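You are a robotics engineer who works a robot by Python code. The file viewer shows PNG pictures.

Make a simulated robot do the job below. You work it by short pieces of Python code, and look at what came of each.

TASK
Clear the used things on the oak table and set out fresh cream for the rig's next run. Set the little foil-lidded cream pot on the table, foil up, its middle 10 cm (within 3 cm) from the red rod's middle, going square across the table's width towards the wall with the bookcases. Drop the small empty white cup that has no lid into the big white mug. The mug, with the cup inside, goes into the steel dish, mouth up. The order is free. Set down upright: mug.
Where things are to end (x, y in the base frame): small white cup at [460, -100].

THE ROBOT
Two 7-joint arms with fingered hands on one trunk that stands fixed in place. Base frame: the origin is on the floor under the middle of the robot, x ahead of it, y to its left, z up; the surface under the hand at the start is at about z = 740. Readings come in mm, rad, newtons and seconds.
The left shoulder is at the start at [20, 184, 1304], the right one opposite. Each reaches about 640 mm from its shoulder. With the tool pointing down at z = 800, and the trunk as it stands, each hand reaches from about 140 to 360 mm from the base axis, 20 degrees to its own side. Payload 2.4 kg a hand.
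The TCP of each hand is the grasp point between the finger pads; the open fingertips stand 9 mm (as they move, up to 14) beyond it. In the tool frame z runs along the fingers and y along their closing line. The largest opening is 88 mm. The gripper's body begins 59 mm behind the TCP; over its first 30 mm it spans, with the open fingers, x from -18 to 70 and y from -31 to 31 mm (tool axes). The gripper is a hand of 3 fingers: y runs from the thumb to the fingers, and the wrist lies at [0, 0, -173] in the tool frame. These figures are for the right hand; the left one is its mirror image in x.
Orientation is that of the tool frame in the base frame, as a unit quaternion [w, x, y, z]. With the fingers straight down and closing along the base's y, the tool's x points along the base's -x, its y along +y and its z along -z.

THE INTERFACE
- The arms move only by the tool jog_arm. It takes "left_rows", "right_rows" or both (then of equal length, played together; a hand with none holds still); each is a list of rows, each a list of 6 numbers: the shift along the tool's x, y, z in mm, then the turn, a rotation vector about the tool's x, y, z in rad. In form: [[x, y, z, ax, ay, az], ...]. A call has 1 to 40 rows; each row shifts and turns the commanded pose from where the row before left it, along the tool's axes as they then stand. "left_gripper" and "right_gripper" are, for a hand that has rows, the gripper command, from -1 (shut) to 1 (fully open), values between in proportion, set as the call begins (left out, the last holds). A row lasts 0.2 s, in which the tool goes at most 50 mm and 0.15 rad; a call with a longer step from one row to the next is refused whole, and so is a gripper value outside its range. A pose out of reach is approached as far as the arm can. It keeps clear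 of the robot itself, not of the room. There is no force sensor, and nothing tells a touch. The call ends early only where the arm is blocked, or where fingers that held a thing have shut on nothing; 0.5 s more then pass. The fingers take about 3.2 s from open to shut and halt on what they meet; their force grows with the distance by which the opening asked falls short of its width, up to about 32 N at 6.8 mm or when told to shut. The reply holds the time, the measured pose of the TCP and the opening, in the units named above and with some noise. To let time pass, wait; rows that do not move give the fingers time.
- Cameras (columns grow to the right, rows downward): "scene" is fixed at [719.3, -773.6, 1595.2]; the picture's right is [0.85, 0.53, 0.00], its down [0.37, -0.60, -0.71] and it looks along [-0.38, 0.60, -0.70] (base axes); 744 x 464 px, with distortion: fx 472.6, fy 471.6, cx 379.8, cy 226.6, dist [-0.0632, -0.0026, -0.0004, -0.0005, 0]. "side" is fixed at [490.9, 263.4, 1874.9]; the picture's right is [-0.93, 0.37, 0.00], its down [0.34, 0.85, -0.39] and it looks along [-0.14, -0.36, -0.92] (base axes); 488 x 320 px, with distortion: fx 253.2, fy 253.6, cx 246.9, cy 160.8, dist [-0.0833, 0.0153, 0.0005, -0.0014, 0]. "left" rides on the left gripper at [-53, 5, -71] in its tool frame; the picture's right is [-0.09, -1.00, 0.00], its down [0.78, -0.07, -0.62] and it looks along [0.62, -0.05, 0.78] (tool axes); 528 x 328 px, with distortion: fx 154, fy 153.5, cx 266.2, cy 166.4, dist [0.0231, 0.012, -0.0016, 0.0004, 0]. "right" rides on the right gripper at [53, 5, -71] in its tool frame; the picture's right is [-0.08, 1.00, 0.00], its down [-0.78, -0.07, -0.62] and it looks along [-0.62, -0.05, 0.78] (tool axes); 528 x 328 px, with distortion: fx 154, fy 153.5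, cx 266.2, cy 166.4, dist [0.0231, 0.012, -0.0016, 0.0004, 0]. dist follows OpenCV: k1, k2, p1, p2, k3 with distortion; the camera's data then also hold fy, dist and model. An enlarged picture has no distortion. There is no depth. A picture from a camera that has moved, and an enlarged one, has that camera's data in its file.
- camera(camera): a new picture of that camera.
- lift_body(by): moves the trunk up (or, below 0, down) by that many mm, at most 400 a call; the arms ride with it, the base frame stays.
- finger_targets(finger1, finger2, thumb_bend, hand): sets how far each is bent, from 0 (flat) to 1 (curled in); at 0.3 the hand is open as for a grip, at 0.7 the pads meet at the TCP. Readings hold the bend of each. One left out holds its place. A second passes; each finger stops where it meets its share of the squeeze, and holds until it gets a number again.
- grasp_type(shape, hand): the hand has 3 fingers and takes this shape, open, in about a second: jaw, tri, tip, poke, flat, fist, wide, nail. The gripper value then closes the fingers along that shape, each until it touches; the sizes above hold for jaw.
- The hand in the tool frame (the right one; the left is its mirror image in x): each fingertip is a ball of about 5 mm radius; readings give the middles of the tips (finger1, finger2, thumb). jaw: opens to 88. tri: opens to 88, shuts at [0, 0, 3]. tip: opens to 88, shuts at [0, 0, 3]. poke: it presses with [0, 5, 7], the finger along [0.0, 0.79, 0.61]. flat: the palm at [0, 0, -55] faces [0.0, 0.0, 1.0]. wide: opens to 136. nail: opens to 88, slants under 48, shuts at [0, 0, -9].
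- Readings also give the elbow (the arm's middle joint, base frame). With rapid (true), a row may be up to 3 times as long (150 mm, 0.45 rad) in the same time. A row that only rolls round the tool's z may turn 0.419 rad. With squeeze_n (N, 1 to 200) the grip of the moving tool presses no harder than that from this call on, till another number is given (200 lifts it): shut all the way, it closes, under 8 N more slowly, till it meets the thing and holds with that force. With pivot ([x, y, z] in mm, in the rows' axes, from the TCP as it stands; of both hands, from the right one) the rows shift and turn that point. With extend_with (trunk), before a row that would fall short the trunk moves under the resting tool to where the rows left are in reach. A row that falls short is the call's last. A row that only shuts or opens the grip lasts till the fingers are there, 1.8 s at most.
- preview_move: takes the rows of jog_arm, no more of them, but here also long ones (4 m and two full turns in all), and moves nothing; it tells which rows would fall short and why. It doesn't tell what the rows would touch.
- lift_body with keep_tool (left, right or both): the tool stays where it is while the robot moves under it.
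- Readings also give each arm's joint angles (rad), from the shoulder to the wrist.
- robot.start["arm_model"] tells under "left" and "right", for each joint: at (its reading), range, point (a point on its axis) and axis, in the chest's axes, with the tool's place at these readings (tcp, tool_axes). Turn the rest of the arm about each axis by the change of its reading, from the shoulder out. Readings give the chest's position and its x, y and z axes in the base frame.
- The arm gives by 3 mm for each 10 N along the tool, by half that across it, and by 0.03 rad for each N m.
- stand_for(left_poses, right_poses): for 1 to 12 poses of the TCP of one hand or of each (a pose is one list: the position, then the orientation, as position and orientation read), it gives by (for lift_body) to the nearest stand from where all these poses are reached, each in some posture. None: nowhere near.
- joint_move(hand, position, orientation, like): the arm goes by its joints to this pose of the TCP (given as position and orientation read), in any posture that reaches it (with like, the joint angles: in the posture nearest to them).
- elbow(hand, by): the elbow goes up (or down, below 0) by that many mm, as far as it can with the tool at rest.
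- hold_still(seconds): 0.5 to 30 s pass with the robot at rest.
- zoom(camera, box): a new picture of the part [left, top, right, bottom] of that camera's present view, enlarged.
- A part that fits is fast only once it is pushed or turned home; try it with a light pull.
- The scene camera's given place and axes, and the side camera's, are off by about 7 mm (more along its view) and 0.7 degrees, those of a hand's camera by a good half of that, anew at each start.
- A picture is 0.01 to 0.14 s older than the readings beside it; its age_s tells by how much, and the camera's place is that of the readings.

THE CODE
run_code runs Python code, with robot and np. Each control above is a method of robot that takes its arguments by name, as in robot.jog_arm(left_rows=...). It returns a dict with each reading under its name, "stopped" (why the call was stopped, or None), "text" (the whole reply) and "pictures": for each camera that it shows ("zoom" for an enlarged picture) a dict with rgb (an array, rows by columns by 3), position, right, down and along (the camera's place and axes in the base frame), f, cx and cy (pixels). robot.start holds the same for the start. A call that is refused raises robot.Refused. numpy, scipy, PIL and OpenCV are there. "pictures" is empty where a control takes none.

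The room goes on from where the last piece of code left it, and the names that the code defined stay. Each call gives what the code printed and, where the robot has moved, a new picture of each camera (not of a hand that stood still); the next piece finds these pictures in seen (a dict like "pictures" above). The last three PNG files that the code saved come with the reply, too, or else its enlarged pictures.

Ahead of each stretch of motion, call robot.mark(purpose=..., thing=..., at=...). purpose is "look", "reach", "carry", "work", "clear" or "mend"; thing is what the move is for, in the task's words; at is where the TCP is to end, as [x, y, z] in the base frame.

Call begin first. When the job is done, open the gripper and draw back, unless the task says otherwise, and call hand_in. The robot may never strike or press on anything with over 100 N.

Request:
begin()

```text
The code runs in /workdir/runs/start0.
time_s: 0.0
left_position: [294.2, 254.4, 1109.7]
left_orientation: [-0.001, 0.0, 1.0, 0.0]
left_gripper_width: 87.8
left_shape: jaw
left_bend: [0.3, 0.3, 0.3]
left_fingertips: [[-7.7, 48.6, 2.7], [8.6, 49.8, 2.3], [0.0, -50.7, 3.4]]
left_joint angles: [2.407, 0.894, 0.38, 2.058, 1.843, 0.955, -0.796]
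left_elbow: [143.8, 365.8, 1404.5]
right_position: [188.5, -266.8, 1080.7]
right_orientation: [0.0, 0.0, 1.0, 0.0]
right_gripper_width: 88.2
right_shape: jaw
right_bend: [0.3, 0.3, 0.3]
right_fingertips: [[7.7, 49.0, 3.9], [-8.0, 48.9, 4.1], [0.3, -50.0, 2.9]]
right_joint angles: [2.513, 0.251, -0.372, 2.51, -0.59, 0.045, -1.426]
right_elbow: [176.5, -254.3, 1476.4]
trunk travel left (down, up): [-517.0, 313.0]
chest position: [0.9, -0.5, 1304.5]
chest axes: [[1.0, 0.0002, -0.0002], [-0.0002, 1.0, 0.0], [0.0002, 0.0, 1.0]]
at 0 s; pictures: scene, right, left, side
```

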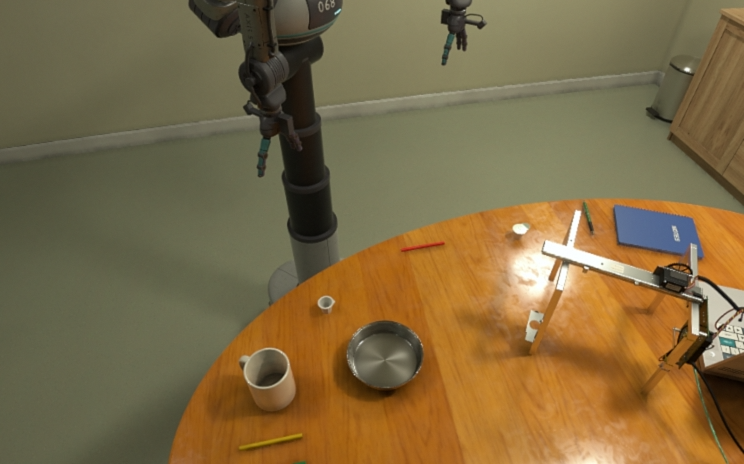

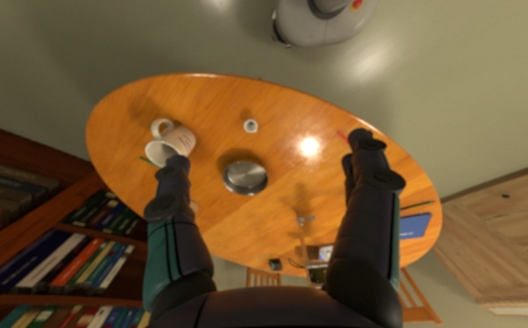

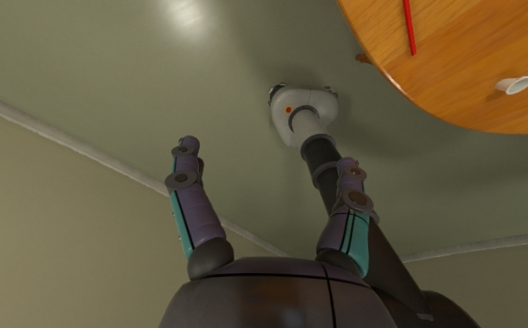

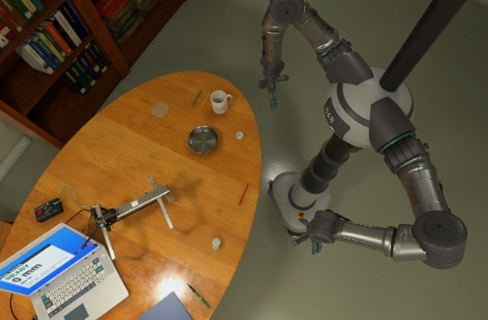

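```python
import pprint
print(robot.start.keys())
for k,p in robot.start['pictures'].items():
    print(k,{a:b for a,b in p.items() if a!='rgb'})
pprint.pprint(robot.start['arm_model'])
from PIL import Image
Z={}
def zz(name,cam,box):
    r=robot.zoom(camera=cam,box=box)
    p=r['pictures']['zoom']
    Z[name]=p
    Image.fromarray(np.array(p['rgb']).astype(np.uint8)).save(name+'.png')
    print(name,np.array(p['rgb']).shape,{a:b for a,b in p.items() if a!='rgb'})
    return p
zz('s_mug','scene',[210,330,330,420])
zz('s_cup','scene',[296,280,356,325])
zz('s_pot','scene',[490,208,550,253])
```

```text
dict_keys(['stopped', 'text', 'time_s', 'left_position', 'left_orientation', 'left_gripper_width', 'left_shape', 'left_bend', 'left_fingertips', 'left_joint angles', 'left_elbow', 'right_position', 'right_orientation', 'right_gripper_width', 'right_shape', 'right_bend', 'right_fingertips', 'right_joint angles', 'right_elbow', 'trunk travel left (down, up)', 'chest position', 'chest axes', 'pictures', 'arm_model'])
scene {'position': array([ 719.3, -773.6, 1595.2]), 'right': array([0.8476, 0.5307, 0.    ]), 'down': array([ 0.3728, -0.5955, -0.7116]), 'along': array([-0.3776,  0.6031, -0.7026]), 'f': 472.6, 'cx': 379.8, 'cy': 226.6, 'fy': 471.6, 'dist': array([-0.0632, -0.0026, -0.0004, -0.0005,  0.    ]), 'model': 'radial', 'age_s': 0.028}
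right {'position': array([ 134.5, -260.1, 1151. ]), 'right': array([ 0.0851,  0.9964, -0.0021]), 'down': array([ 0.7808, -0.0654,  0.6213]), 'along': array([ 0.6189, -0.0545, -0.7835]), 'f': 154.0, 'cx': 266.2, 'cy': 166.4, 'fy': 153.5, 'dist': array([ 0.0231,  0.012 , -0.0016,  0.0004,  0.    ]), 'model': 'radial', 'age_s': 0.026}
left {'position': array([ 345.8,  259.5, 1180.8]), 'right': array([ 8.430e-02, -9.965e-01, -9.000e-04]), 'down': array([-0.7808, -0.0667,  0.6213]), 'along': array([-0.6191, -0.0516, -0.7836]), 'f': 154.0, 'cx': 266.2, 'cy': 166.4, 'fy': 153.5, 'dist': array([ 0.0231,  0.012 , -0.0016,  0.0004,  0.    ]), 'model': 'radial', 'age_s': 0.041}
side {'position': array([ 490.9,  263.4, 1874.9]), 'right': array([-0.9287,  0.3708,  0.    ]), 'down': array([ 0.3413,  0.855 , -0.3905]), 'along': array([-0.1448, -0.3627, -0.9206]), 'f': 253.2, 'cx': 246.9, 'cy': 160.8, 'fy': 253.6, 'dist': array([-0.0833,  0.0153,  0.0005, -0.0014,  0.    ]), 'model': 'radial', 'age_s': 0.023}
{'left': {'at': [2.40681,
                 0.89431,
                 0.37978,
                 2.05809,
                 1.84254,
                 0.95435,
                 -0.79639],
          'axis': [[0.0, -1.0, 0.0],
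                   [-0.7422, 0.0, 0.6702],
                   [-0.4196, -0.7798, -0.4647],
                   [-0.2103, 0.5815, -0.7859],
                   [-0.5837, 0.5702, 0.5781],
                   [0.699, 0.7151, 0.0005],
                   [-0.0004, -0.0003, 1.0]],
          'point': [[19.7, 123.1, 0.2],
                    [19.7, 184.3, 0.2],
                    [49.8, 240.2, 33.6],
                    [143.2, 364.7, 100.7],
                    [205.0, 339.6, 65.6],
                    [292.7, 254.0, -21.2],
                    [292.7, 254.0, -76.2]],
          'range': [[-1.15192, 2.96706],
                    [-0.40143, 2.56563],
                    [-2.56563, 2.56563],
                    [0.03491, 2.51327],
                    [-2.86234, 2.86234],
                    [-2.00713, 2.00713],
                    [-3.00197, 3.00197]],
          'slides': [False, False, False, False, False, False, False],
          'tcp': [292.7, 254.1, -194.3],
          'tool_axes': [[-1.0, -0.0003, -0.0004],
                        [-0.0003, 1.0, 0.0003],
                        [0.0004, 0.0003, -1.0]]},
 'right': {'at': [2.51362,
                  0.25168,
                  -0.37176,
                  2.50996,
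                  -0.58957,
                  0.04573,
                  -1.42663],
           'axis': [[0.0, -1.0, 0.0],
                    [0.8093, 0.0, -0.5874],
                    [0.5689, -0.2491, 0.7838],
                    [0.4303, 0.9023, -0.0256],
                    [-0.0453, -0.0067, -0.9989],
                    [0.1435, -0.9896, 0.0001],
                    [-0.0001, -0.0001, -1.0]],
           'point': [[19.7, -123.2, 0.2],
                     [19.7, -184.4, 0.2],
                     [60.5, -202.2, 56.5],
                     [174.2, -253.2, 171.5],
                     [194.6, -264.9, 99.9],
                     [187.8, -265.9, -50.1],
                     [187.8, -265.9, -105.1]],
           'range': [[-1.15192, 2.96706],
                     [-0.40143, 2.56563],
                     [-2.56563, 2.56563],
                     [0.03491, 2.51327],
                     [-2.86234, 2.86234],
                     [-2.00713, 2.00713],
                     [-3.00197, 3.00197]],
           'slides': [False, False, False, False, False, False, False],
           'tcp': [187.7, -266.0, -223.2],
           'tool_axes': [[-1.0, 0.0002, 0.0001],
                         [0.0002, 1.0, -0.0001],
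                         [-0.0001, -0.0001, -1.0]]}}
s_mug (462, 744, 3) {'position': array([ 719.3, -773.6, 1595.2]), 'right': array([0.8476, 0.5307, 0.    ]), 'down': array([ 0.3728, -0.5955, -0.7116]), 'along': array([-0.3776,  0.6031, -0.7026]), 'f': 2326.7, 'cx': 921.2, 'cy': -512.2, 'age_s': 0.028}
s_cup (462, 744, 3) {'position': array([ 719.3, -773.6, 1595.2]), 'right': array([0.8476, 0.5307, 0.    ]), 'down': array([ 0.3728, -0.5955, -0.7116]), 'along': array([-0.3776,  0.6031, -0.7026]), 'f': 4795.4, 'cx': 920.0, 'cy': -543.7, 'age_s': 0.028}
s_pot (462, 744, 3) {'position': array([ 719.3, -773.6, 1595.2]), 'right': array([0.8476, 0.5307, 0.    ]), 'down': array([ 0.3728, -0.5955, -0.7116]), 'along': array([-0.3776,  0.6031, -0.7026]), 'f': 4795.4, 'cx': -1060.8, 'cy': 190.8, 'age_s': 0.028}
at 0 s; pictures: s_mug.png, s_cup.png, s_pot.png
```

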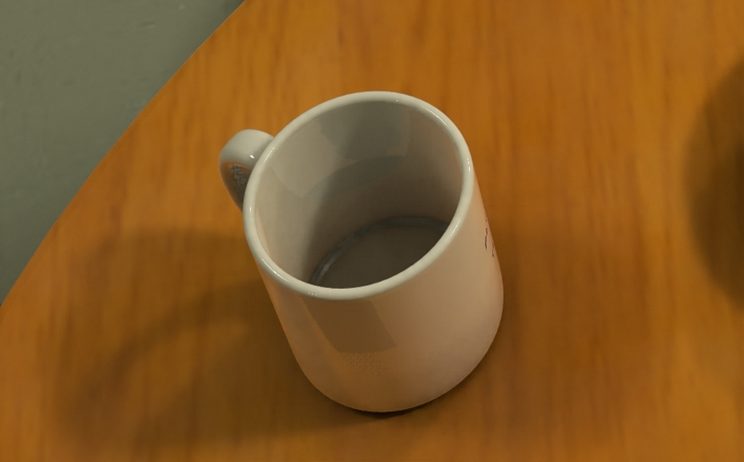

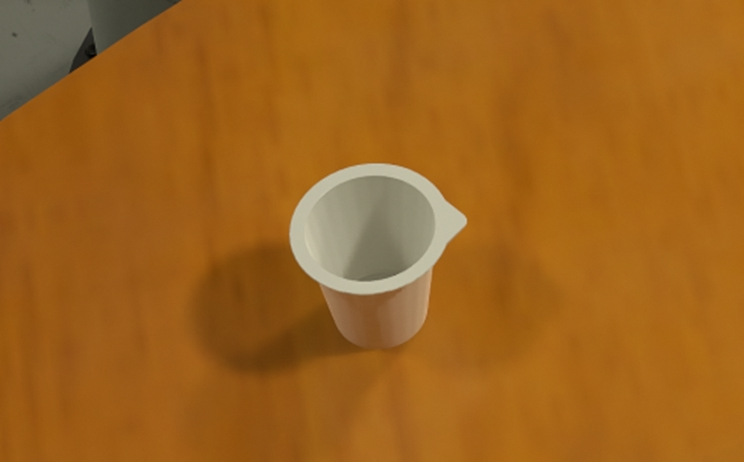

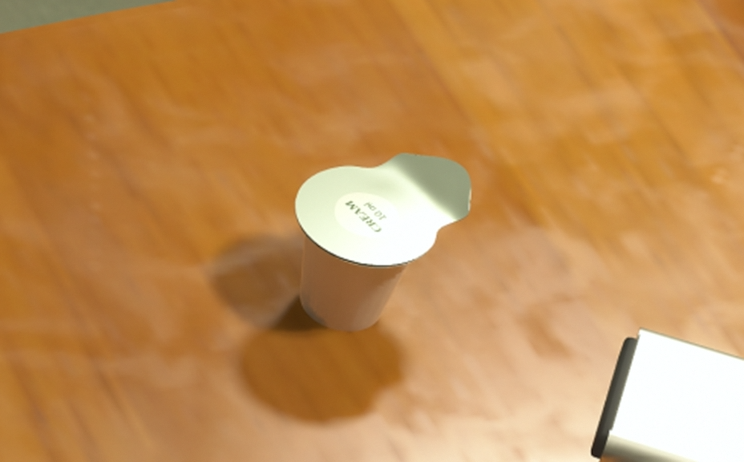

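```python
zz('d_all','side',[0,0,488,320])
zz('d_mug','side',[175,80,265,160])
zz('d_pot','side',[190,175,280,265])
```

```text
d_all (321, 488, 3) {'position': array([ 490.9,  263.4, 1874.9]), 'right': array([-0.9287,  0.3708,  0.    ]), 'down': array([ 0.3413,  0.855 , -0.3905]), 'along': array([-0.1448, -0.3627, -0.9206]), 'f': 228.9, 'cx': 245.6, 'cy': 161.6, 'age_s': 0.023}
d_mug (321, 488, 3) {'position': array([ 490.9,  263.4, 1874.9]), 'right': array([-0.9287,  0.3708,  0.    ]), 'down': array([ 0.3413,  0.855 , -0.3905]), 'along': array([-0.1448, -0.3627, -0.9206]), 'f': 1002.5, 'cx': 352.0, 'cy': 324.2, 'age_s': 0.023}
d_pot (321, 488, 3) {'position': array([ 490.9,  263.4, 1874.9]), 'right': array([-0.9287,  0.3708,  0.    ]), 'down': array([ 0.3413,  0.855 , -0.3905]), 'along': array([-0.1448, -0.3627, -0.9206]), 'f': 886.7, 'cx': 286.0, 'cy': -49.7, 'age_s': 0.023}
at 0 s; pictures: d_all.png, d_mug.png, d_pot.png
```

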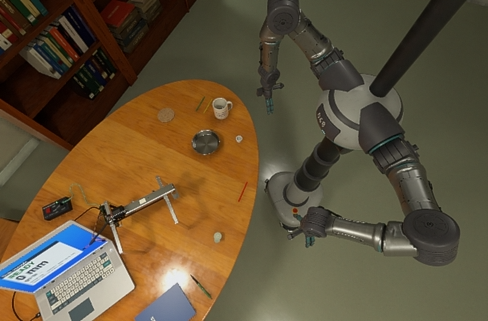

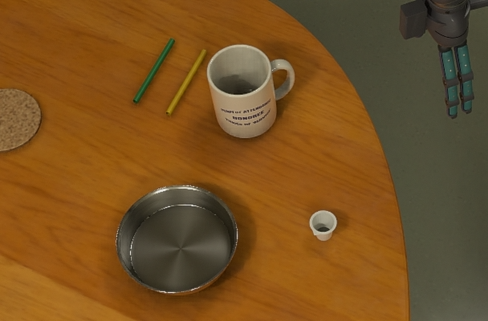

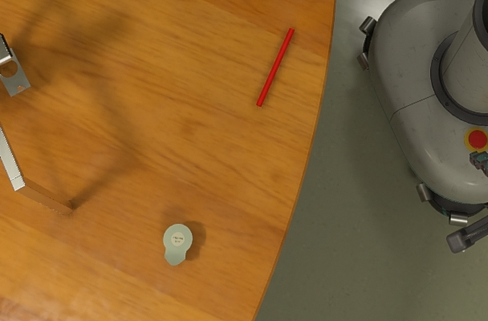

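```python
zz('s_dish','scene',[330,310,450,400])
zz('s_rod','scene',[385,220,465,270])
zz('r_mug','right',[130,100,290,210])
```

```text
s_dish (462, 744, 3) {'position': array([ 719.3, -773.6, 1595.2]), 'right': array([0.8476, 0.5307, 0.    ]), 'down': array([ 0.3728, -0.5955, -0.7116]), 'along': array([-0.3776,  0.6031, -0.7026]), 'f': 2374.3, 'cx': 319.9, 'cy': -420.9, 'age_s': 0.028}
s_rod (462, 744, 3) {'position': array([ 719.3, -773.6, 1595.2]), 'right': array([0.8476, 0.5307, 0.    ]), 'down': array([ 0.3728, -0.5955, -0.7116]), 'along': array([-0.3776,  0.6031, -0.7026]), 'f': 4342.4, 'cx': -44.6, 'cy': 60.8, 'age_s': 0.028}
r_mug (328, 528, 3) {'position': array([ 134.5, -260.1, 1151. ]), 'right': array([ 0.0851,  0.9964, -0.0021]), 'down': array([ 0.7808, -0.0654,  0.6213]), 'along': array([ 0.6189, -0.0545, -0.7835]), 'f': 460.4, 'cx': 427.3, 'cy': 197.6, 'age_s': 0.026}
at 0 s; pictures: s_dish.png, s_rod.png, r_mug.png
```

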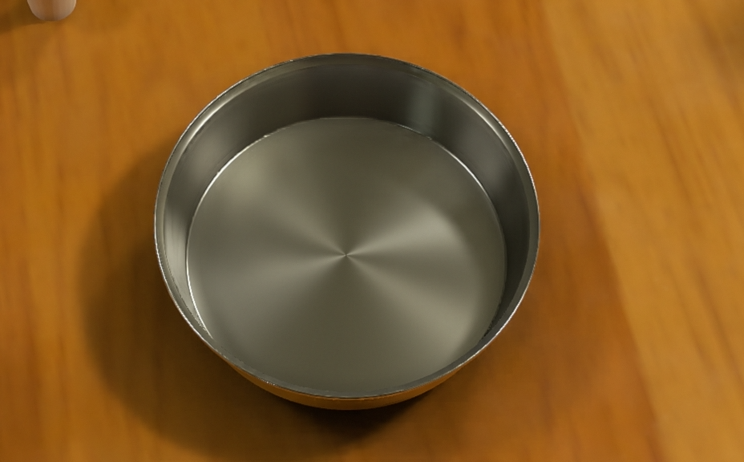

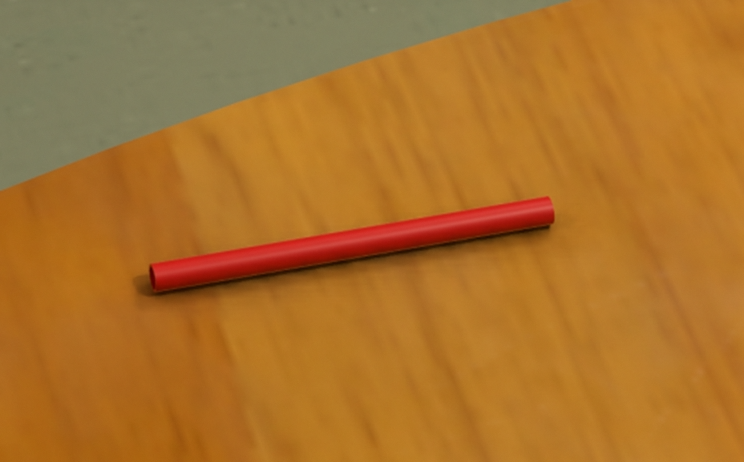

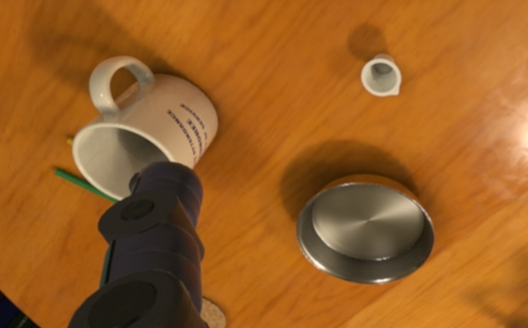

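```python
import cv2
from scipy.spatial.transform import Rotation as Rot
from scipy.optimize import least_squares
def Kd(p):
    K=np.array([[p['f'],0,p['cx']],[0,p.get('fy',p['f']),p['cy']],[0,0,1.]])
    d=np.array(p.get('dist',np.zeros(5)),float)
    return K,d
def Rc(p): return np.array([p['right'],p['down'],p['along']],float)
def ray(p,uv):
    K,d=Kd(p)
    n=cv2.undistortPoints(np.array([[uv]],float),K,d)[0,0]
    v=Rc(p).T@np.array([n[0],n[1],1.]); return np.array(p['position'],float),v/np.linalg.norm(v)
def onz(p,uv,z):
    o,v=ray(p,uv); return o+v*(z-o[2])/v[2]
def proj(p,X):
    X=np.atleast_2d(np.array(X,float)); K,d=Kd(p)
    c=(X-np.array(p['position']))@Rc(p).T
    x=c[:,0]/c[:,2]; y=c[:,1]/c[:,2]; r2=x*x+y*y
    k=1+d[0]*r2+d[1]*r2**2+d[4]*r2**3
    xd=x*k+2*d[2]*x*y+d[3]*(r2+2*x*x); yd=y*k+d[2]*(r2+2*y*y)+2*d[3]*x*y
    return np.c_[K[0,0]*xd+K[0,2],K[1,1]*yd+K[1,2]]
def tri(*obs):
    A=np.zeros((3,3));b=np.zeros(3);rs=[]
    for p,uv in obs:
        o,v=ray(p,uv);M=np.eye(3)-np.outer(v,v);A+=M;b+=M@o;rs.append((o,M))
    X=np.linalg.solve(A,b)
    return X.round(1),[round(float(np.linalg.norm(M@(X-o))),1) for o,M in rs]
np.set_printoptions(suppress=True,precision=3)
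P0=robot.start['pictures']
print('cup top',tri((Z['s_cup'],(371,228)),(Z['d_mug'],(323,221)),(Z['r_mug'],(381,77))))
print('dish floor',tri((Z['s_dish'],(346,255)),(Z['d_mug'],(181,249)),(Z['r_mug'],(367,221))))
print('mug top',tri((Z['s_mug'],(358,194)),(Z['d_mug'],(239,70)),(Z['r_mug'],(122,162))))
print('pot top',tri((Z['s_pot'],(366,216)),(Z['d_pot'],(177.5,239))))
print('rod a',tri((Z['s_rod'],(153,277)),(Z['d_pot'],(292,29))))
print('rod b',tri((Z['s_rod'],(552,210)),(Z['d_pot'],(259,105)),(P0['left'],(413.5,54))))
def topview(p,z,x0,x1,y0,y1,s):
    xs=np.arange(x1,x0,-s);ys=np.arange(y1,y0,-s)
    Y,X=np.meshgrid(ys,xs)
    pts=np.c_[X.ravel(),Y.ravel(),np.full(X.size,z)]
    uv=proj(p,pts).astype(np.float32)
    c=(pts-np.array(p['position']))@Rc(p).T
    bad=(c[:,2]<=0)|(np.hypot(c[:,0],c[:,1])/c[:,2]>2.0)
    uv[bad]=-10
    return cv2.remap(np.array(p['rgb']).astype(np.uint8),uv[:,0].reshape(X.shape),uv[:,1].reshape(X.shape),cv2.INTER_CUBIC)
Image.fromarray(topview(P0['side'],740,-200,1600,-1000,1000,2)).save('top_side.png')
Image.fromarray(topview(P0['side'],0,-500,2700,-2500,1000,4)).save('top_floor.png')
Image.fromarray(topview(P0['right'],740,-200,1600,-1000,1400,2.4)).save('top_right.png')
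```

```text
cup top (array([ 298.6, -318. ,  765. ]), [1.9, 0.6, 2.3])
dish floor (array([ 476.2, -359.8,  748.9]), [3.5, 3.6, 3.6])
mug top (array([ 328.5, -529.8,  830.8]), [0.7, 3.1, 3.6])
pot top (array([574.6, 124.9, 758.2]), [1.6, 1.6])
rod a (array([346. , -76.3, 734.1]), [0.6, 0.6])
rod b (array([401.3, -14.7, 764.9]), [32.6, 35.6, 63.3])
at 0 s; pictures: top_side.png, top_floor.png, top_right.png
```

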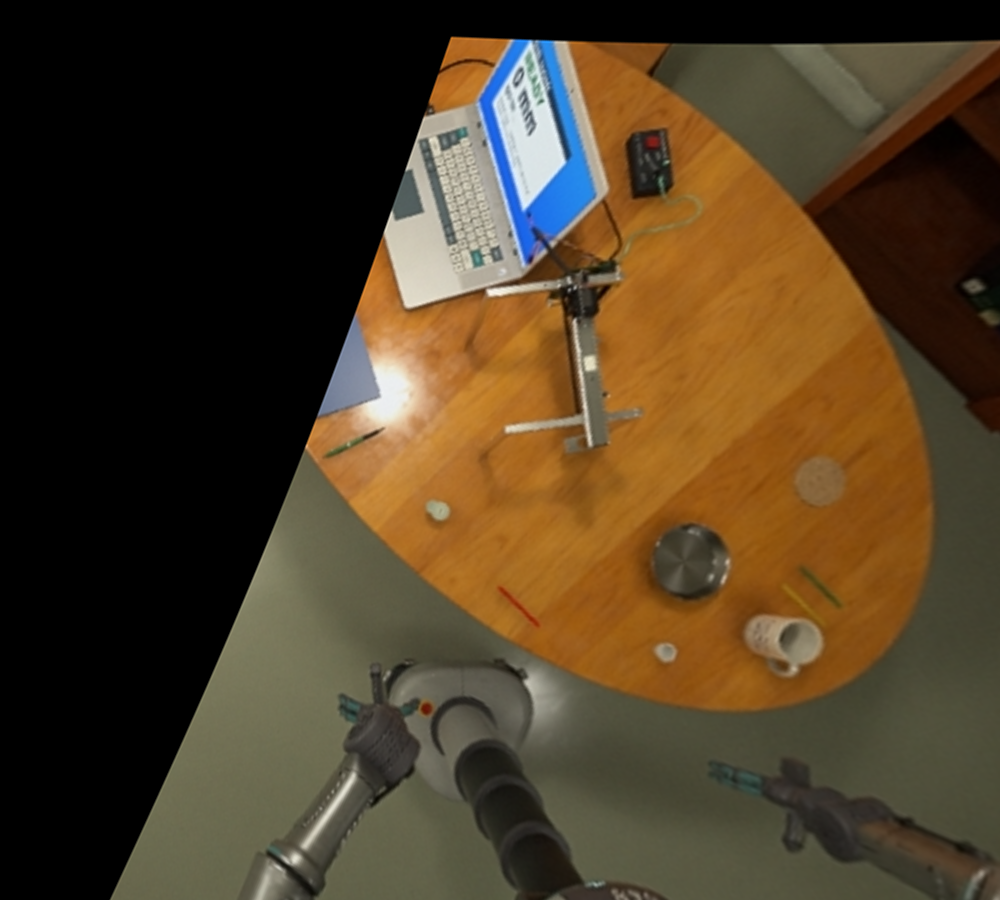

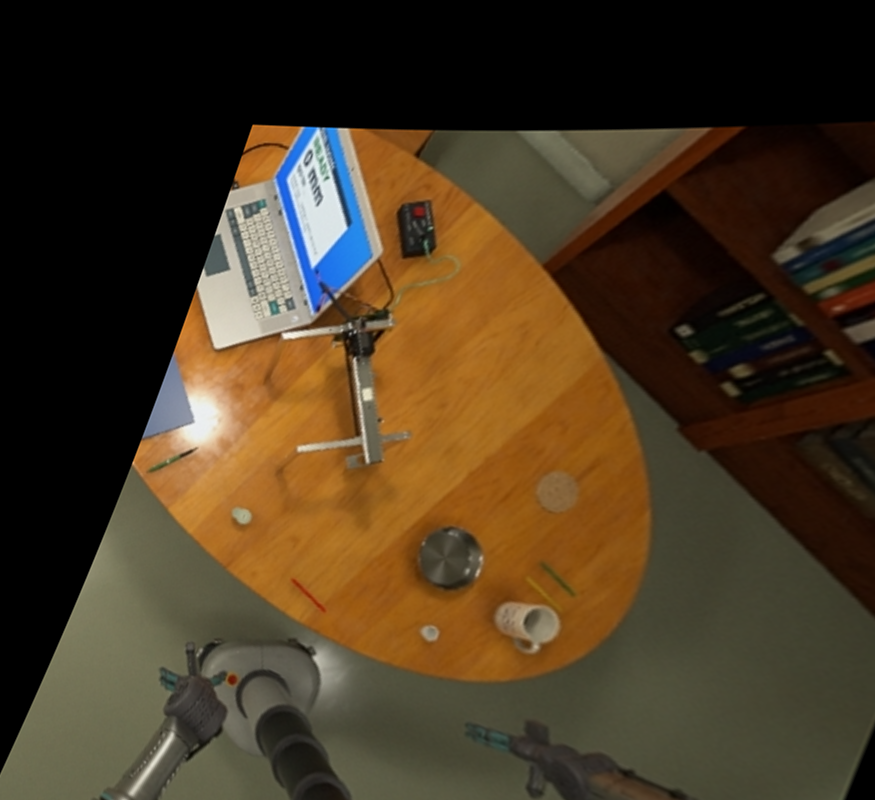

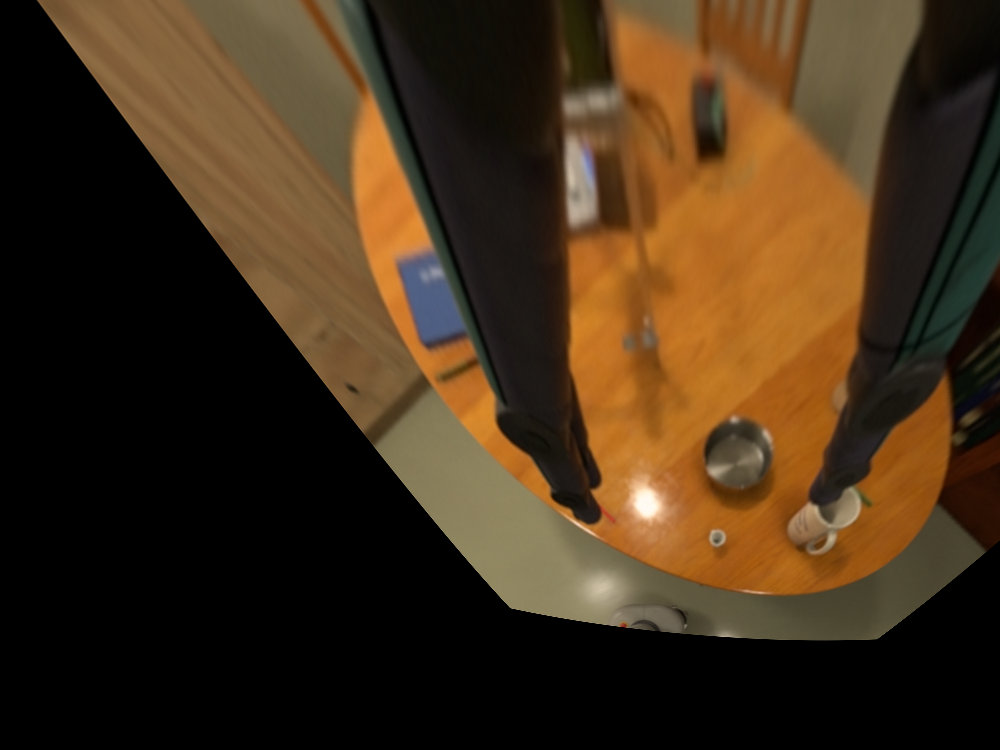

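```python
print('rod a',tri((Z['s_rod'],(153,277)),(Z['d_pot'],(292,29)),(P0['left'],(413.5,54))))
print('rod b',tri((Z['s_rod'],(552,210)),(Z['d_pot'],(259,105))))
def edgepts(p,z):
    im=np.array(p['rgb']).astype(np.uint8)
    hsv=cv2.cvtColor(im,cv2.COLOR_RGB2HSV)
    m=((hsv[...,0]>10)&(hsv[...,0]<24)&(hsv[...,1]>140)&(hsv[...,2]>90)).astype(np.uint8)
    m=cv2.morphologyEx(m,cv2.MORPH_OPEN,np.ones((3,3)))
    cs,_=cv2.findContours(m,cv2.RETR_EXTERNAL,cv2.CHAIN_APPROX_NONE)
    c=max(cs,key=cv2.contourArea)
    pts=np.array([onz(p,u,z)[:2] for u in c[:,0] if 3<u[0]<im.shape[1]-4 and 3<u[1]<im.shape[0]-4])
    h=cv2.convexHull(pts.astype(np.float32))[:,0]
    return h
H={k:edgepts(P0[k],738) for k in ['side','scene']}
pts=np.vstack(list(H.values()))
def res(q):
    c,s=np.cos(q[4]),np.sin(q[4]);d=pts-q[:2]
    u=d@[c,s];v=d@[-s,c]
    return (np.hypot(u/q[2],v/q[3])-1)*600
r=least_squares(res,[900,-100,900,550,0.8],loss='cauchy',f_scale=5)
print(r.x,np.degrees(r.x[4]),np.median(abs(r.fun)))
zz('l_pot','left',[380,0,528,110])
zz('d_wall','side',[0,60,130,200])
zz('d_pot2','side',[191,226,241,262])
# wall behind robot, from scene
a=onz(P0['scene'],(5,162),0);b=onz(P0['scene'],(650,82),0);print(a,b,np.degrees(np.arctan2(*(b-a)[[1,0]])))
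```

```text
rod a (array([345.7, -76. , 733.4]), [0.6, 1.0, 0.6])
rod b (array([425. ,   3.7, 733.1]), [0.1, 0.1])
[ 889.992 -157.065  857.269  530.326    0.781] 44.76910971204754 0.9643906679531744
l_pot (328, 528, 3) {'position': array([ 345.8,  259.5, 1180.8]), 'right': array([ 0.084, -0.997, -0.001]), 'down': array([-0.781, -0.067,  0.621]), 'along': array([-0.619, -0.052, -0.784]), 'f': 474.5, 'cx': -258.5, 'cy': 481.5, 'age_s': 0.041}
d_wall (321, 488, 3) {'position': array([ 490.9,  263.4, 1874.9]), 'right': array([-0.929,  0.371,  0.   ]), 'down': array([ 0.341,  0.855, -0.391]), 'along': array([-0.145, -0.363, -0.921]), 'f': 536.2, 'cx': 577.4, 'cy': 232.0, 'age_s': 0.023}
d_pot2 (321, 488, 3) {'position': array([ 490.9,  263.4, 1874.9]), 'right': array([-0.929,  0.371,  0.   ]), 'down': array([ 0.341,  0.855, -0.391]), 'along': array([-0.145, -0.363, -0.921]), 'f': 2178.4, 'cx': 513.7, 'cy': -562.7, 'age_s': 0.023}
[-2293.87   -115.722     0.   ] [ 732.809 2909.576    0.   ] 44.986932108679824
at 0 s; pictures: l_pot.png, d_wall.png, d_pot2.png
```

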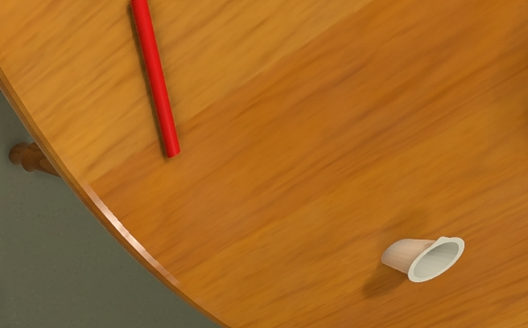

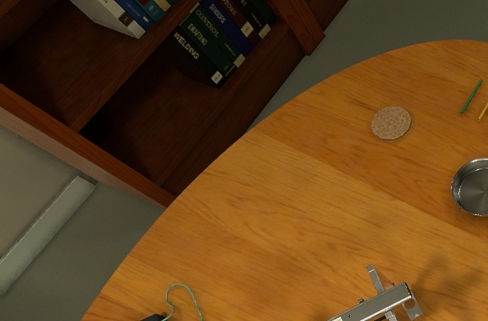

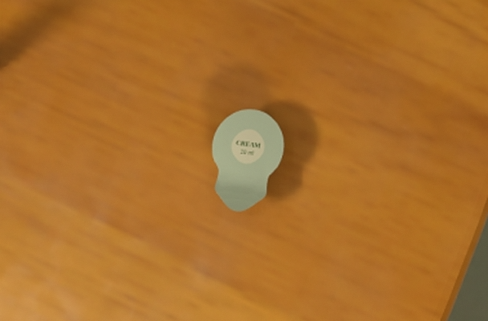

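```python
def Rq(q): return Rot.from_quat([q[1],q[2],q[3],q[0]]).as_matrix()
def qR(R):
    x,y,z,w=Rot.from_matrix(R).as_quat(); return [float(w),float(x),float(y),float(z)]
def tips(st,h): return np.array(st[h+'_position'])+np.array(st[h+'_fingertips'])@Rq(st[h+'_orientation']).T
def draw(name,p,pts,s=1,col=(255,0,255),r=2):
    im=np.array(p['rgb']).astype(np.uint8).copy()
    if s!=1: im=cv2.resize(im,None,fx=s,fy=s,interpolation=cv2.INTER_CUBIC)
    if len(pts):
      for u in proj(p,pts):
        if np.all(np.abs(u)<1e4): cv2.circle(im,tuple(int(round(a)) for a in (u+.5)*s-.5),r,col,-1)
    Image.fromarray(im).save(name+'.png')
zz('s_rh','scene',[235,115,325,185]);draw('s_rh',Z['s_rh'],tips(robot.start,'right'))
zz('s_lh','scene',[420,15,500,75]);draw('s_lh',Z['s_lh'],tips(robot.start,'left'))
zz('d_rh','side',[245,70,305,115]);draw('d_rh',Z['d_rh'],tips(robot.start,'right'),2)
```

```text
s_rh (462, 744, 3) {'position': array([ 719.3, -773.6, 1595.2]), 'right': array([0.848, 0.531, 0.   ]), 'down': array([ 0.373, -0.596, -0.712]), 'along': array([-0.378,  0.603, -0.703]), 'f': 3068.1, 'cx': 1024.2, 'cy': 732.8, 'age_s': 0.028}
s_lh (462, 744, 3) {'position': array([ 719.3, -773.6, 1595.2]), 'right': array([0.848, 0.531, 0.   ]), 'down': array([ 0.373, -0.596, -0.712]), 'along': array([-0.378,  0.603, -0.703]), 'f': 3475.2, 'cx': -226.9, 'cy': 1586.2, 'age_s': 0.028}
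d_rh (321, 488, 3) {'position': array([ 490.9,  263.4, 1874.9]), 'right': array([-0.929,  0.371,  0.   ]), 'down': array([ 0.341,  0.855, -0.391]), 'along': array([-0.145, -0.363, -0.921]), 'f': 1752.9, 'cx': 45.8, 'cy': 638.3, 'age_s': 0.023}
at 0 s; pictures: s_rh.png, s_lh.png, d_rh.png
```

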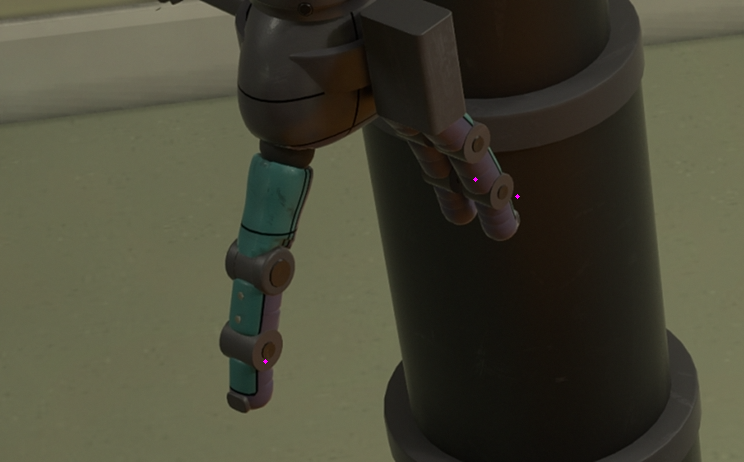

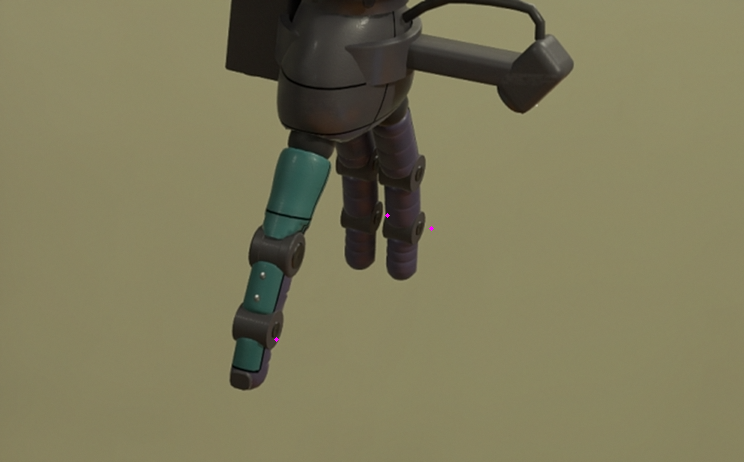

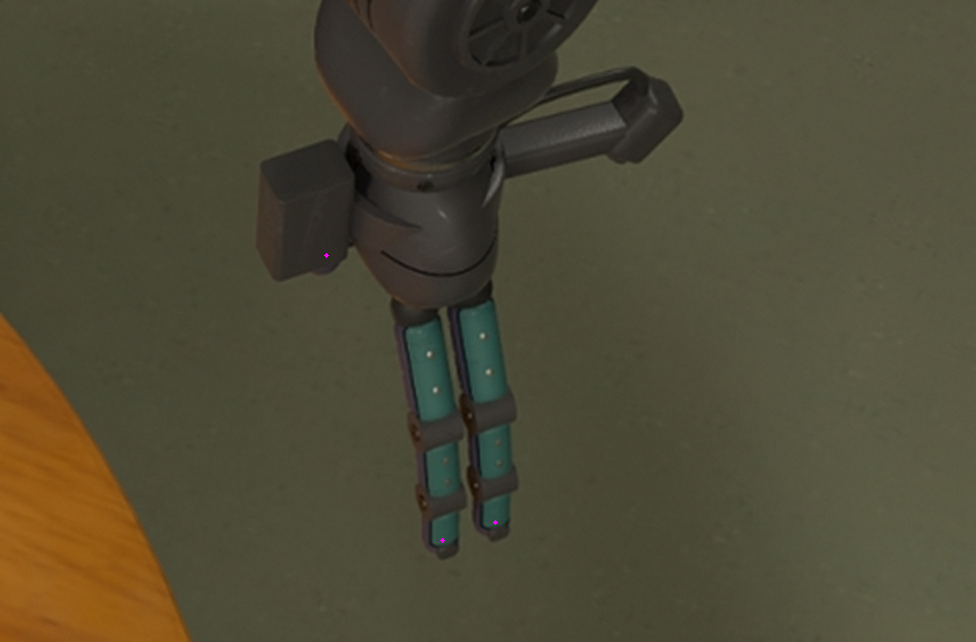

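```python
zz('d_lh','side',[285,215,345,262]);draw('d_lh',Z['d_lh'],tips(robot.start,'left'),2)
draw('r0',P0['right'],tips(robot.start,'right'),2)
draw('l0',P0['left'],tips(robot.start,'left'),2)
```

```text
d_lh (321, 488, 3) {'position': array([ 490.9,  263.4, 1874.9]), 'right': array([-0.929,  0.371,  0.   ]), 'down': array([ 0.341,  0.855, -0.391]), 'along': array([-0.145, -0.363, -0.921]), 'f': 1650.7, 'cx': -210.2, 'cy': -355.1, 'age_s': 0.023}
at 0 s; pictures: d_lh.png, r0.png, l0.png
```

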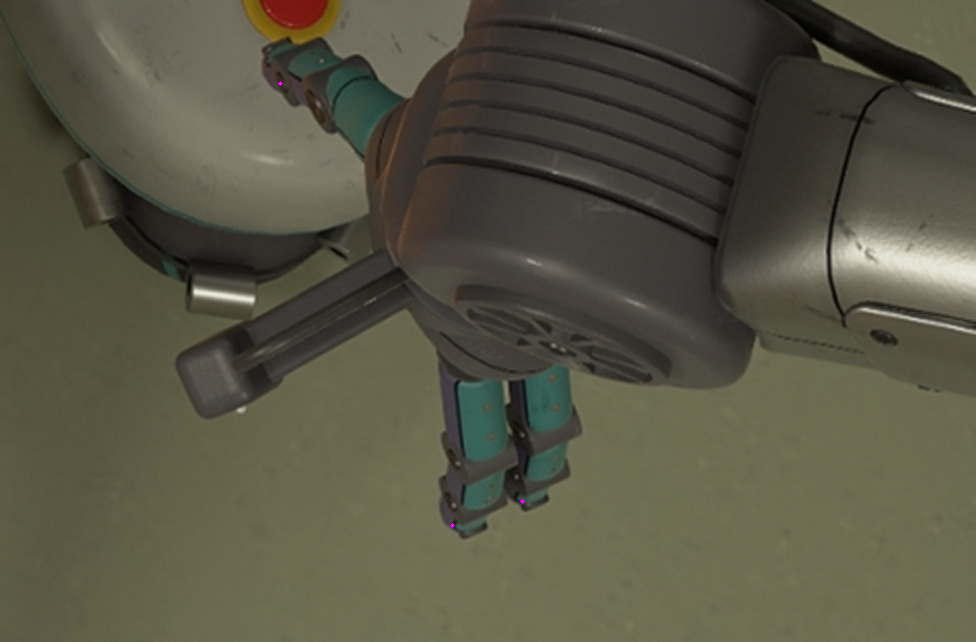

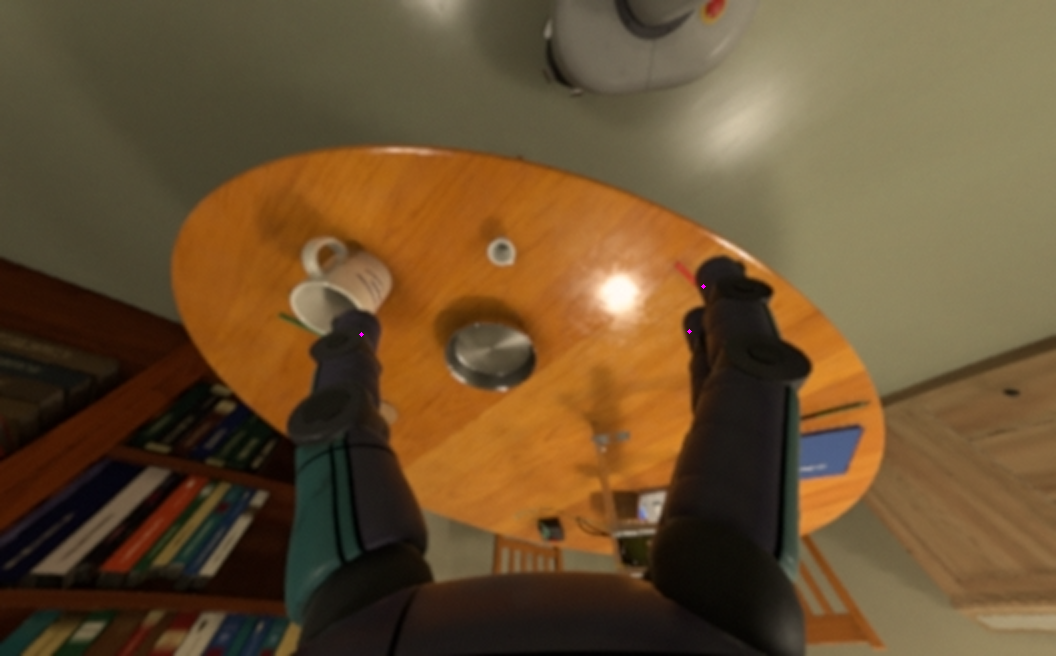

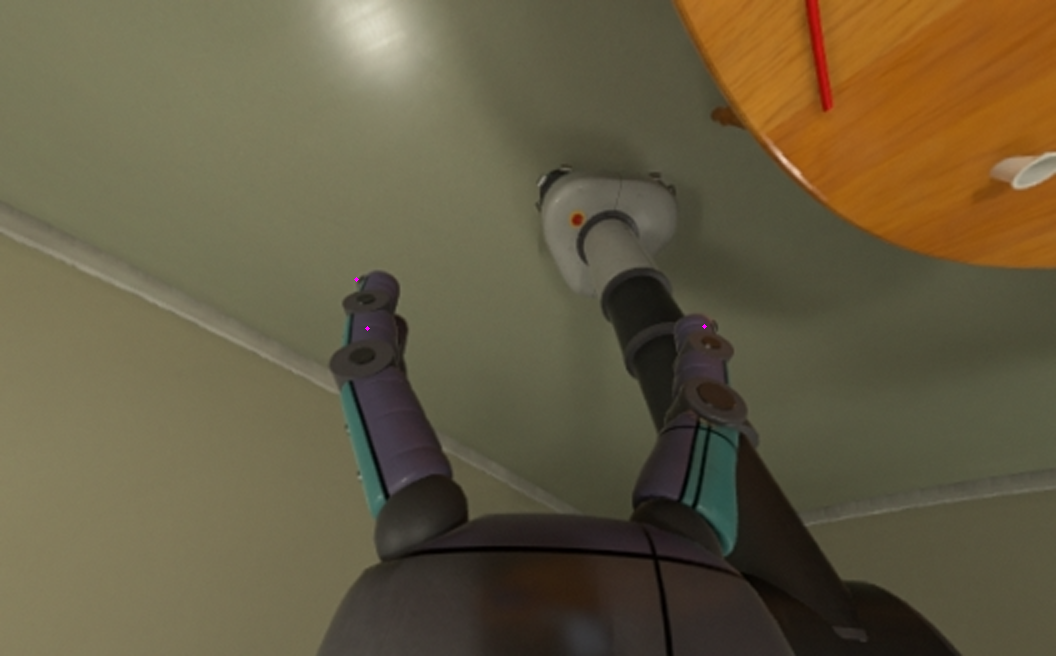

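```python
def h2(u): return ((u[0]+.5)/2-.5,(u[1]+.5)/2-.5)
tipN={'right':np.array([[8,49,3],[-8,49,3],[0,-50,3.]]),'left':np.array([[-8,49,3],[8,49,3],[0,-50,3.]])}
def tipsN(st,h): return np.array(st[h+'_position'])+tipN[h]@Rq(st[h+'_orientation']).T
TR=tipsN(robot.start,'right');TL=tipsN(robot.start,'left')
known=[]
for X,u in zip(TR,[(459,207),(500,224),(255,393)]): known.append(('scene',Z['s_rh'],u,X,1.5))
for X,u in zip(TL,[(402,265),(360,254),(252,374)]): known.append(('scene',Z['s_lh'],u,X,1.5))
for X,u in zip(TR,[(493,520),(441,538),(325,258)]): known.append(('side',Z['d_rh'],h2(u),X,1.5))
for X,u in zip(TL,[(460,515),(527,490),(282,70)]): known.append(('side',Z['d_lh'],h2(u),X,2))
for X,u in zip(TR,[(718,279),(704,327),(357,332)]): known.append(('right',P0['right'],h2(u),X,1.5))
for X,u in zip(TL,[(378,292),(388,334),(696,335)]): known.append(('left',P0['left'],h2(u),X,1.5))
free={
'cup':[('scene',Z['s_cup'],(371,228)),('side',Z['d_mug'],(323,221)),('right',Z['r_mug'],(381,77)),('left',Z['l_pot'],(436,260))],
'dish':[('scene',Z['s_dish'],(346,255)),('side',Z['d_mug'],(181,249)),('right',Z['r_mug'],(367,221))],
'mug':[('scene',Z['s_mug'],(358,194)),('side',Z['d_mug'],(239,70))],
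'pot':[('scene',Z['s_pot'],(366,216)),('side',Z['d_pot2'],(248,146))],
'roda':[('scene',Z['s_rod'],(153,277)),('side',Z['d_pot'],(292,29)),('left',Z['l_pot'],(174,154)),('right',P0['right'],h2((677,264)))],
'rodb':[('scene',Z['s_rod'],(552,210)),('side',Z['d_pot'],(259,105))],
'estop':[('side',Z['d_pot'],(478,139)),('left',P0['left'],h2((577,219))),('right',P0['right'],h2((714,8)))],
}
cams=['scene','side','right','left']
def corr(p,c):
    R=Rc(p);R2=Rot.from_rotvec(c[3:]).as_matrix()@R
    q=dict(p);q['position']=np.array(p['position'])+R.T@c[:3];q['right'],q['down'],q['along']=R2
    return q
def perp(p,u,X):
    o,v=ray(p,u);d=X-o;e=d-v*(d@v);return (Rc(p)@e)
def BA():
    global CC,PT
    names=list(free)
    x0=np.r_[np.zeros(24),np.concatenate([tri(*[(p,u) for c,p,u in free[n]])[0] for n in names])]
    def f(x):
        C={c:x[6*i:6*i+6] for i,c in enumerate(cams)};r=[]
        for c in cams:
            k=1 if c in('scene','side') else .55
            r+=list(C[c]/(k*np.array([4.5,4.5,8,.008,.008,.008])))
        for c,p,u,X,s in known: r+=list(perp(corr(p,C[c]),u,X)/s)
        for i,n in enumerate(names):
            for c,p,u in free[n]: r+=list(perp(corr(p,C[c]),u,x[24+3*i:27+3*i])/(4 if n=='estop' else 1.2))
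        return np.array(r)
    r=least_squares(f,x0,x_scale='jac')
    CC={c:r.x[6*i:6*i+6] for i,c in enumerate(cams)}
    PT={n:r.x[24+3*i:27+3*i] for i,n in enumerate(names)}
    sd=np.sqrt(np.diag(np.linalg.inv(r.jac.T@r.jac)))
    print('cost',r.cost,len(r.fun))
    for c in cams: print(c,CC[c])
    for i,n in enumerate(names): print(n,PT[n].round(1),sd[24+3*i:27+3*i].round(1),[round(float(np.linalg.norm(perp(corr(p,CC[c]),u,PT[n]))),1) for c,p,u in free[n]])
BA()
```

```text
cost 10.803906116266631 138
scene [ 3.344 -2.48  -8.805 -0.005 -0.002 -0.003]
side [ 0.876 -0.472 -4.174  0.001  0.002 -0.007]
right [-1.095  1.382  4.057 -0.002 -0.005 -0.002]
left [-1.937 -2.25  -7.17   0.    -0.003 -0.004]
cup [ 299.9 -314.8  770.8] [1.2 1.2 2. ] [0.3, 1.2, 0.6, 0.6]
dish [ 477.2 -357.3  752.8] [1.5 1.4 2.2] [0.5, 1.0, 0.9]
mug [ 329.9 -524.9  835.4] [1.5 1.7 2.7] [0.2, 0.2]
pot [579.3 125.5 770.8] [1.5 1.6 2.4] [0.1, 0.1]
roda [350.2 -73.3 744.3] [1.2 1.2 1.8] [0.7, 0.5, 0.1, 0.7]
rodb [429.8   6.1 744.9] [1.4 1.4 2.3] [0.6, 0.6]
estop [ 59.9 102.9 257.7] [ 4.   3.1 10.8] [3.1, 0.6, 2.8]
at 0 s; pictures: none, as the robot has not moved
```

```python
def cp(name,cam): return corr(Z[name],CC[cam])
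def circ(c,r,n=90):
    t=np.linspace(0,2*np.pi,n,endpoint=False);return np.c_[c[0]+r*np.cos(t),c[1]+r*np.sin(t),np.full(n,c[2])]
def fitc(obs,x0,fixz=None):
    def f(x):
        z=x[2] if fixz is None else fixz
        r=[np.linalg.norm(onz(p,u,z)[:2]-x[:2])-x[3] for p,us in obs for u in us]
        return np.r_[r,0 if fixz is None else x[2]-fixz]
    r=least_squares(f,x0);return r.x.round(1),round(float(r.fun.std()),2)
print('mug rim',fitc([(cp('s_mug','scene'),[(244,215),(375,91),(474,175),(340,299),(275,139),(440,111),(440,256),(275,277)]),(cp('d_mug','side'),[(207,72),(238,44),(271,69),(240,96)])],[330,-525,835,41]))
print('mug base',fitc([(cp('s_mug','scene'),[(300,372),(335,402),(380,412),(430,400),(475,366),(500,325)]),(cp('d_mug','side'),[(220,125),(245,138),(270,128)])],[330,-525,745,41],745))
print('cup rim',fitc([(cp('s_cup','scene'),[(290,233),(376,163),(366,294),(315,184),(425,180),(430,268),(310,277)])],[300,-315,771,17],770.8))
print('cup inner',fitc([(cp('s_cup','scene'),[(305,233),(375,176),(366,281),(436,222)])],[300,-315,771,17],770.8))
print('cup base',fitc([(cp('s_cup','scene'),[(338,328),(355,344),(380,349),(408,341),(426,318)])],[300,-315,741,11],741))
print('pot rim',fitc([(cp('s_pot','scene'),[(295,205),(345,166),(310,178),(320,247),(375,265),(420,254),(436,235)]),(cp('d_pot2','side'),[(212,146),(249,109),(285,146)])],[579,125,771,17],770.8))
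print('pot base',fitc([(cp('s_pot','scene'),[(300,298),(315,320),(345,330),(378,319)])],[579,125,741,11],741))
print('tab',tri((cp('s_pot','scene'),(468,172)),(cp('d_pot2','side'),(238,211))))
print('cup tab',onz(cp('s_cup','scene'),(467,220),770.8))
print('dish rim',fitc([(cp('s_dish','scene'),[(154,225),(345,53),(540,220),(345,398),(210,104),(480,103),(480,351),(215,351)]),(cp('d_mug','side'),[(116,240),(180,184),(238,235),(175,294)]),(cp('r_mug','right'),[(297,230),(435,237),(375,283),(362,181)])],[477,-357,780,75]))
print('dish floor',fitc([(cp('s_dish','scene'),[(187,260),(345,117),(506,255),(222,170),(460,163),(205,325),(268,135)]),(cp('d_mug','side'),[(130,250),(180,204),(230,245),(150,216),(210,211)]),(cp('r_mug','right'),[(312,220),(370,260),(424,226)])],[477,-357,750,65]))
print('handle',tri((cp('s_mug','scene'),(238,148)),(cp('d_mug','side'),(284,64)),(cp('r_mug','right'),(98,82))))
zz('s_dishb','scene',[355,360,425,405])
zz('d_dish','side',[180,120,230,160])
zz('r_dish','right',[212,148,280,202])
```

```text
mug rim (array([ 330.3, -524.3,  836.7,   40.6]), 0.24)
mug base (array([ 328.8, -524. ,  745. ,   41.1]), 0.38)
cup rim (array([ 299.7, -314.6,  770.8,   17.1]), 0.16)
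cup inner (array([ 299.9, -314.4,  770.8,   13.8]), 0.08)
cup base (array([ 299.9, -314.5,  741. ,   10.1]), 0.06)
pot rim (array([579.1, 125.8, 770.8,  17.4]), 0.22)
pot base (array([579.2, 125.1, 741. ,  10.1]), 0.04)
tab (array([594.6, 152.2, 772.1]), [1.0, 1.0])
cup tab [ 316.1   -301.886  770.8  ]
dish rim (array([ 476.6, -356.6,  780.9,   75.2]), 0.79)
dish floor (array([ 477.3, -357.2,  753.6,   63.2]), 0.63)
handle (array([ 268. , -527.7,  813.2]), [0.8, 1.6, 1.1])
s_dishb (462, 744, 3) {'position': array([ 719.3, -773.6, 1595.2]), 'right': array([0.848, 0.531, 0.   ]), 'down': array([ 0.373, -0.596, -0.712]), 'along': array([-0.378,  0.603, -0.703]), 'f': 4711.9, 'cx': 268.7, 'cy': -1339.9, 'age_s': 0.028}
d_dish (321, 488, 3) {'position': array([ 490.9,  263.4, 1874.9]), 'right': array([-0.929,  0.371,  0.   ]), 'down': array([ 0.341,  0.855, -0.391]), 'along': array([-0.145, -0.363, -0.921]), 'f': 2018.3, 'cx': 579.6, 'cy': 327.4, 'age_s': 0.023}
r_dish (328, 528, 3) {'position': array([ 134.5, -260.1, 1151. ]), 'right': array([ 0.085,  0.996, -0.002]), 'down': array([ 0.781, -0.065,  0.621]), 'along': array([ 0.619, -0.054, -0.783]), 'f': 934.2, 'cx': 385.8, 'cy': 111.7, 'age_s': 0.026}
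at 0 s; pictures: s_dishb.png, d_dish.png, r_dish.png
```

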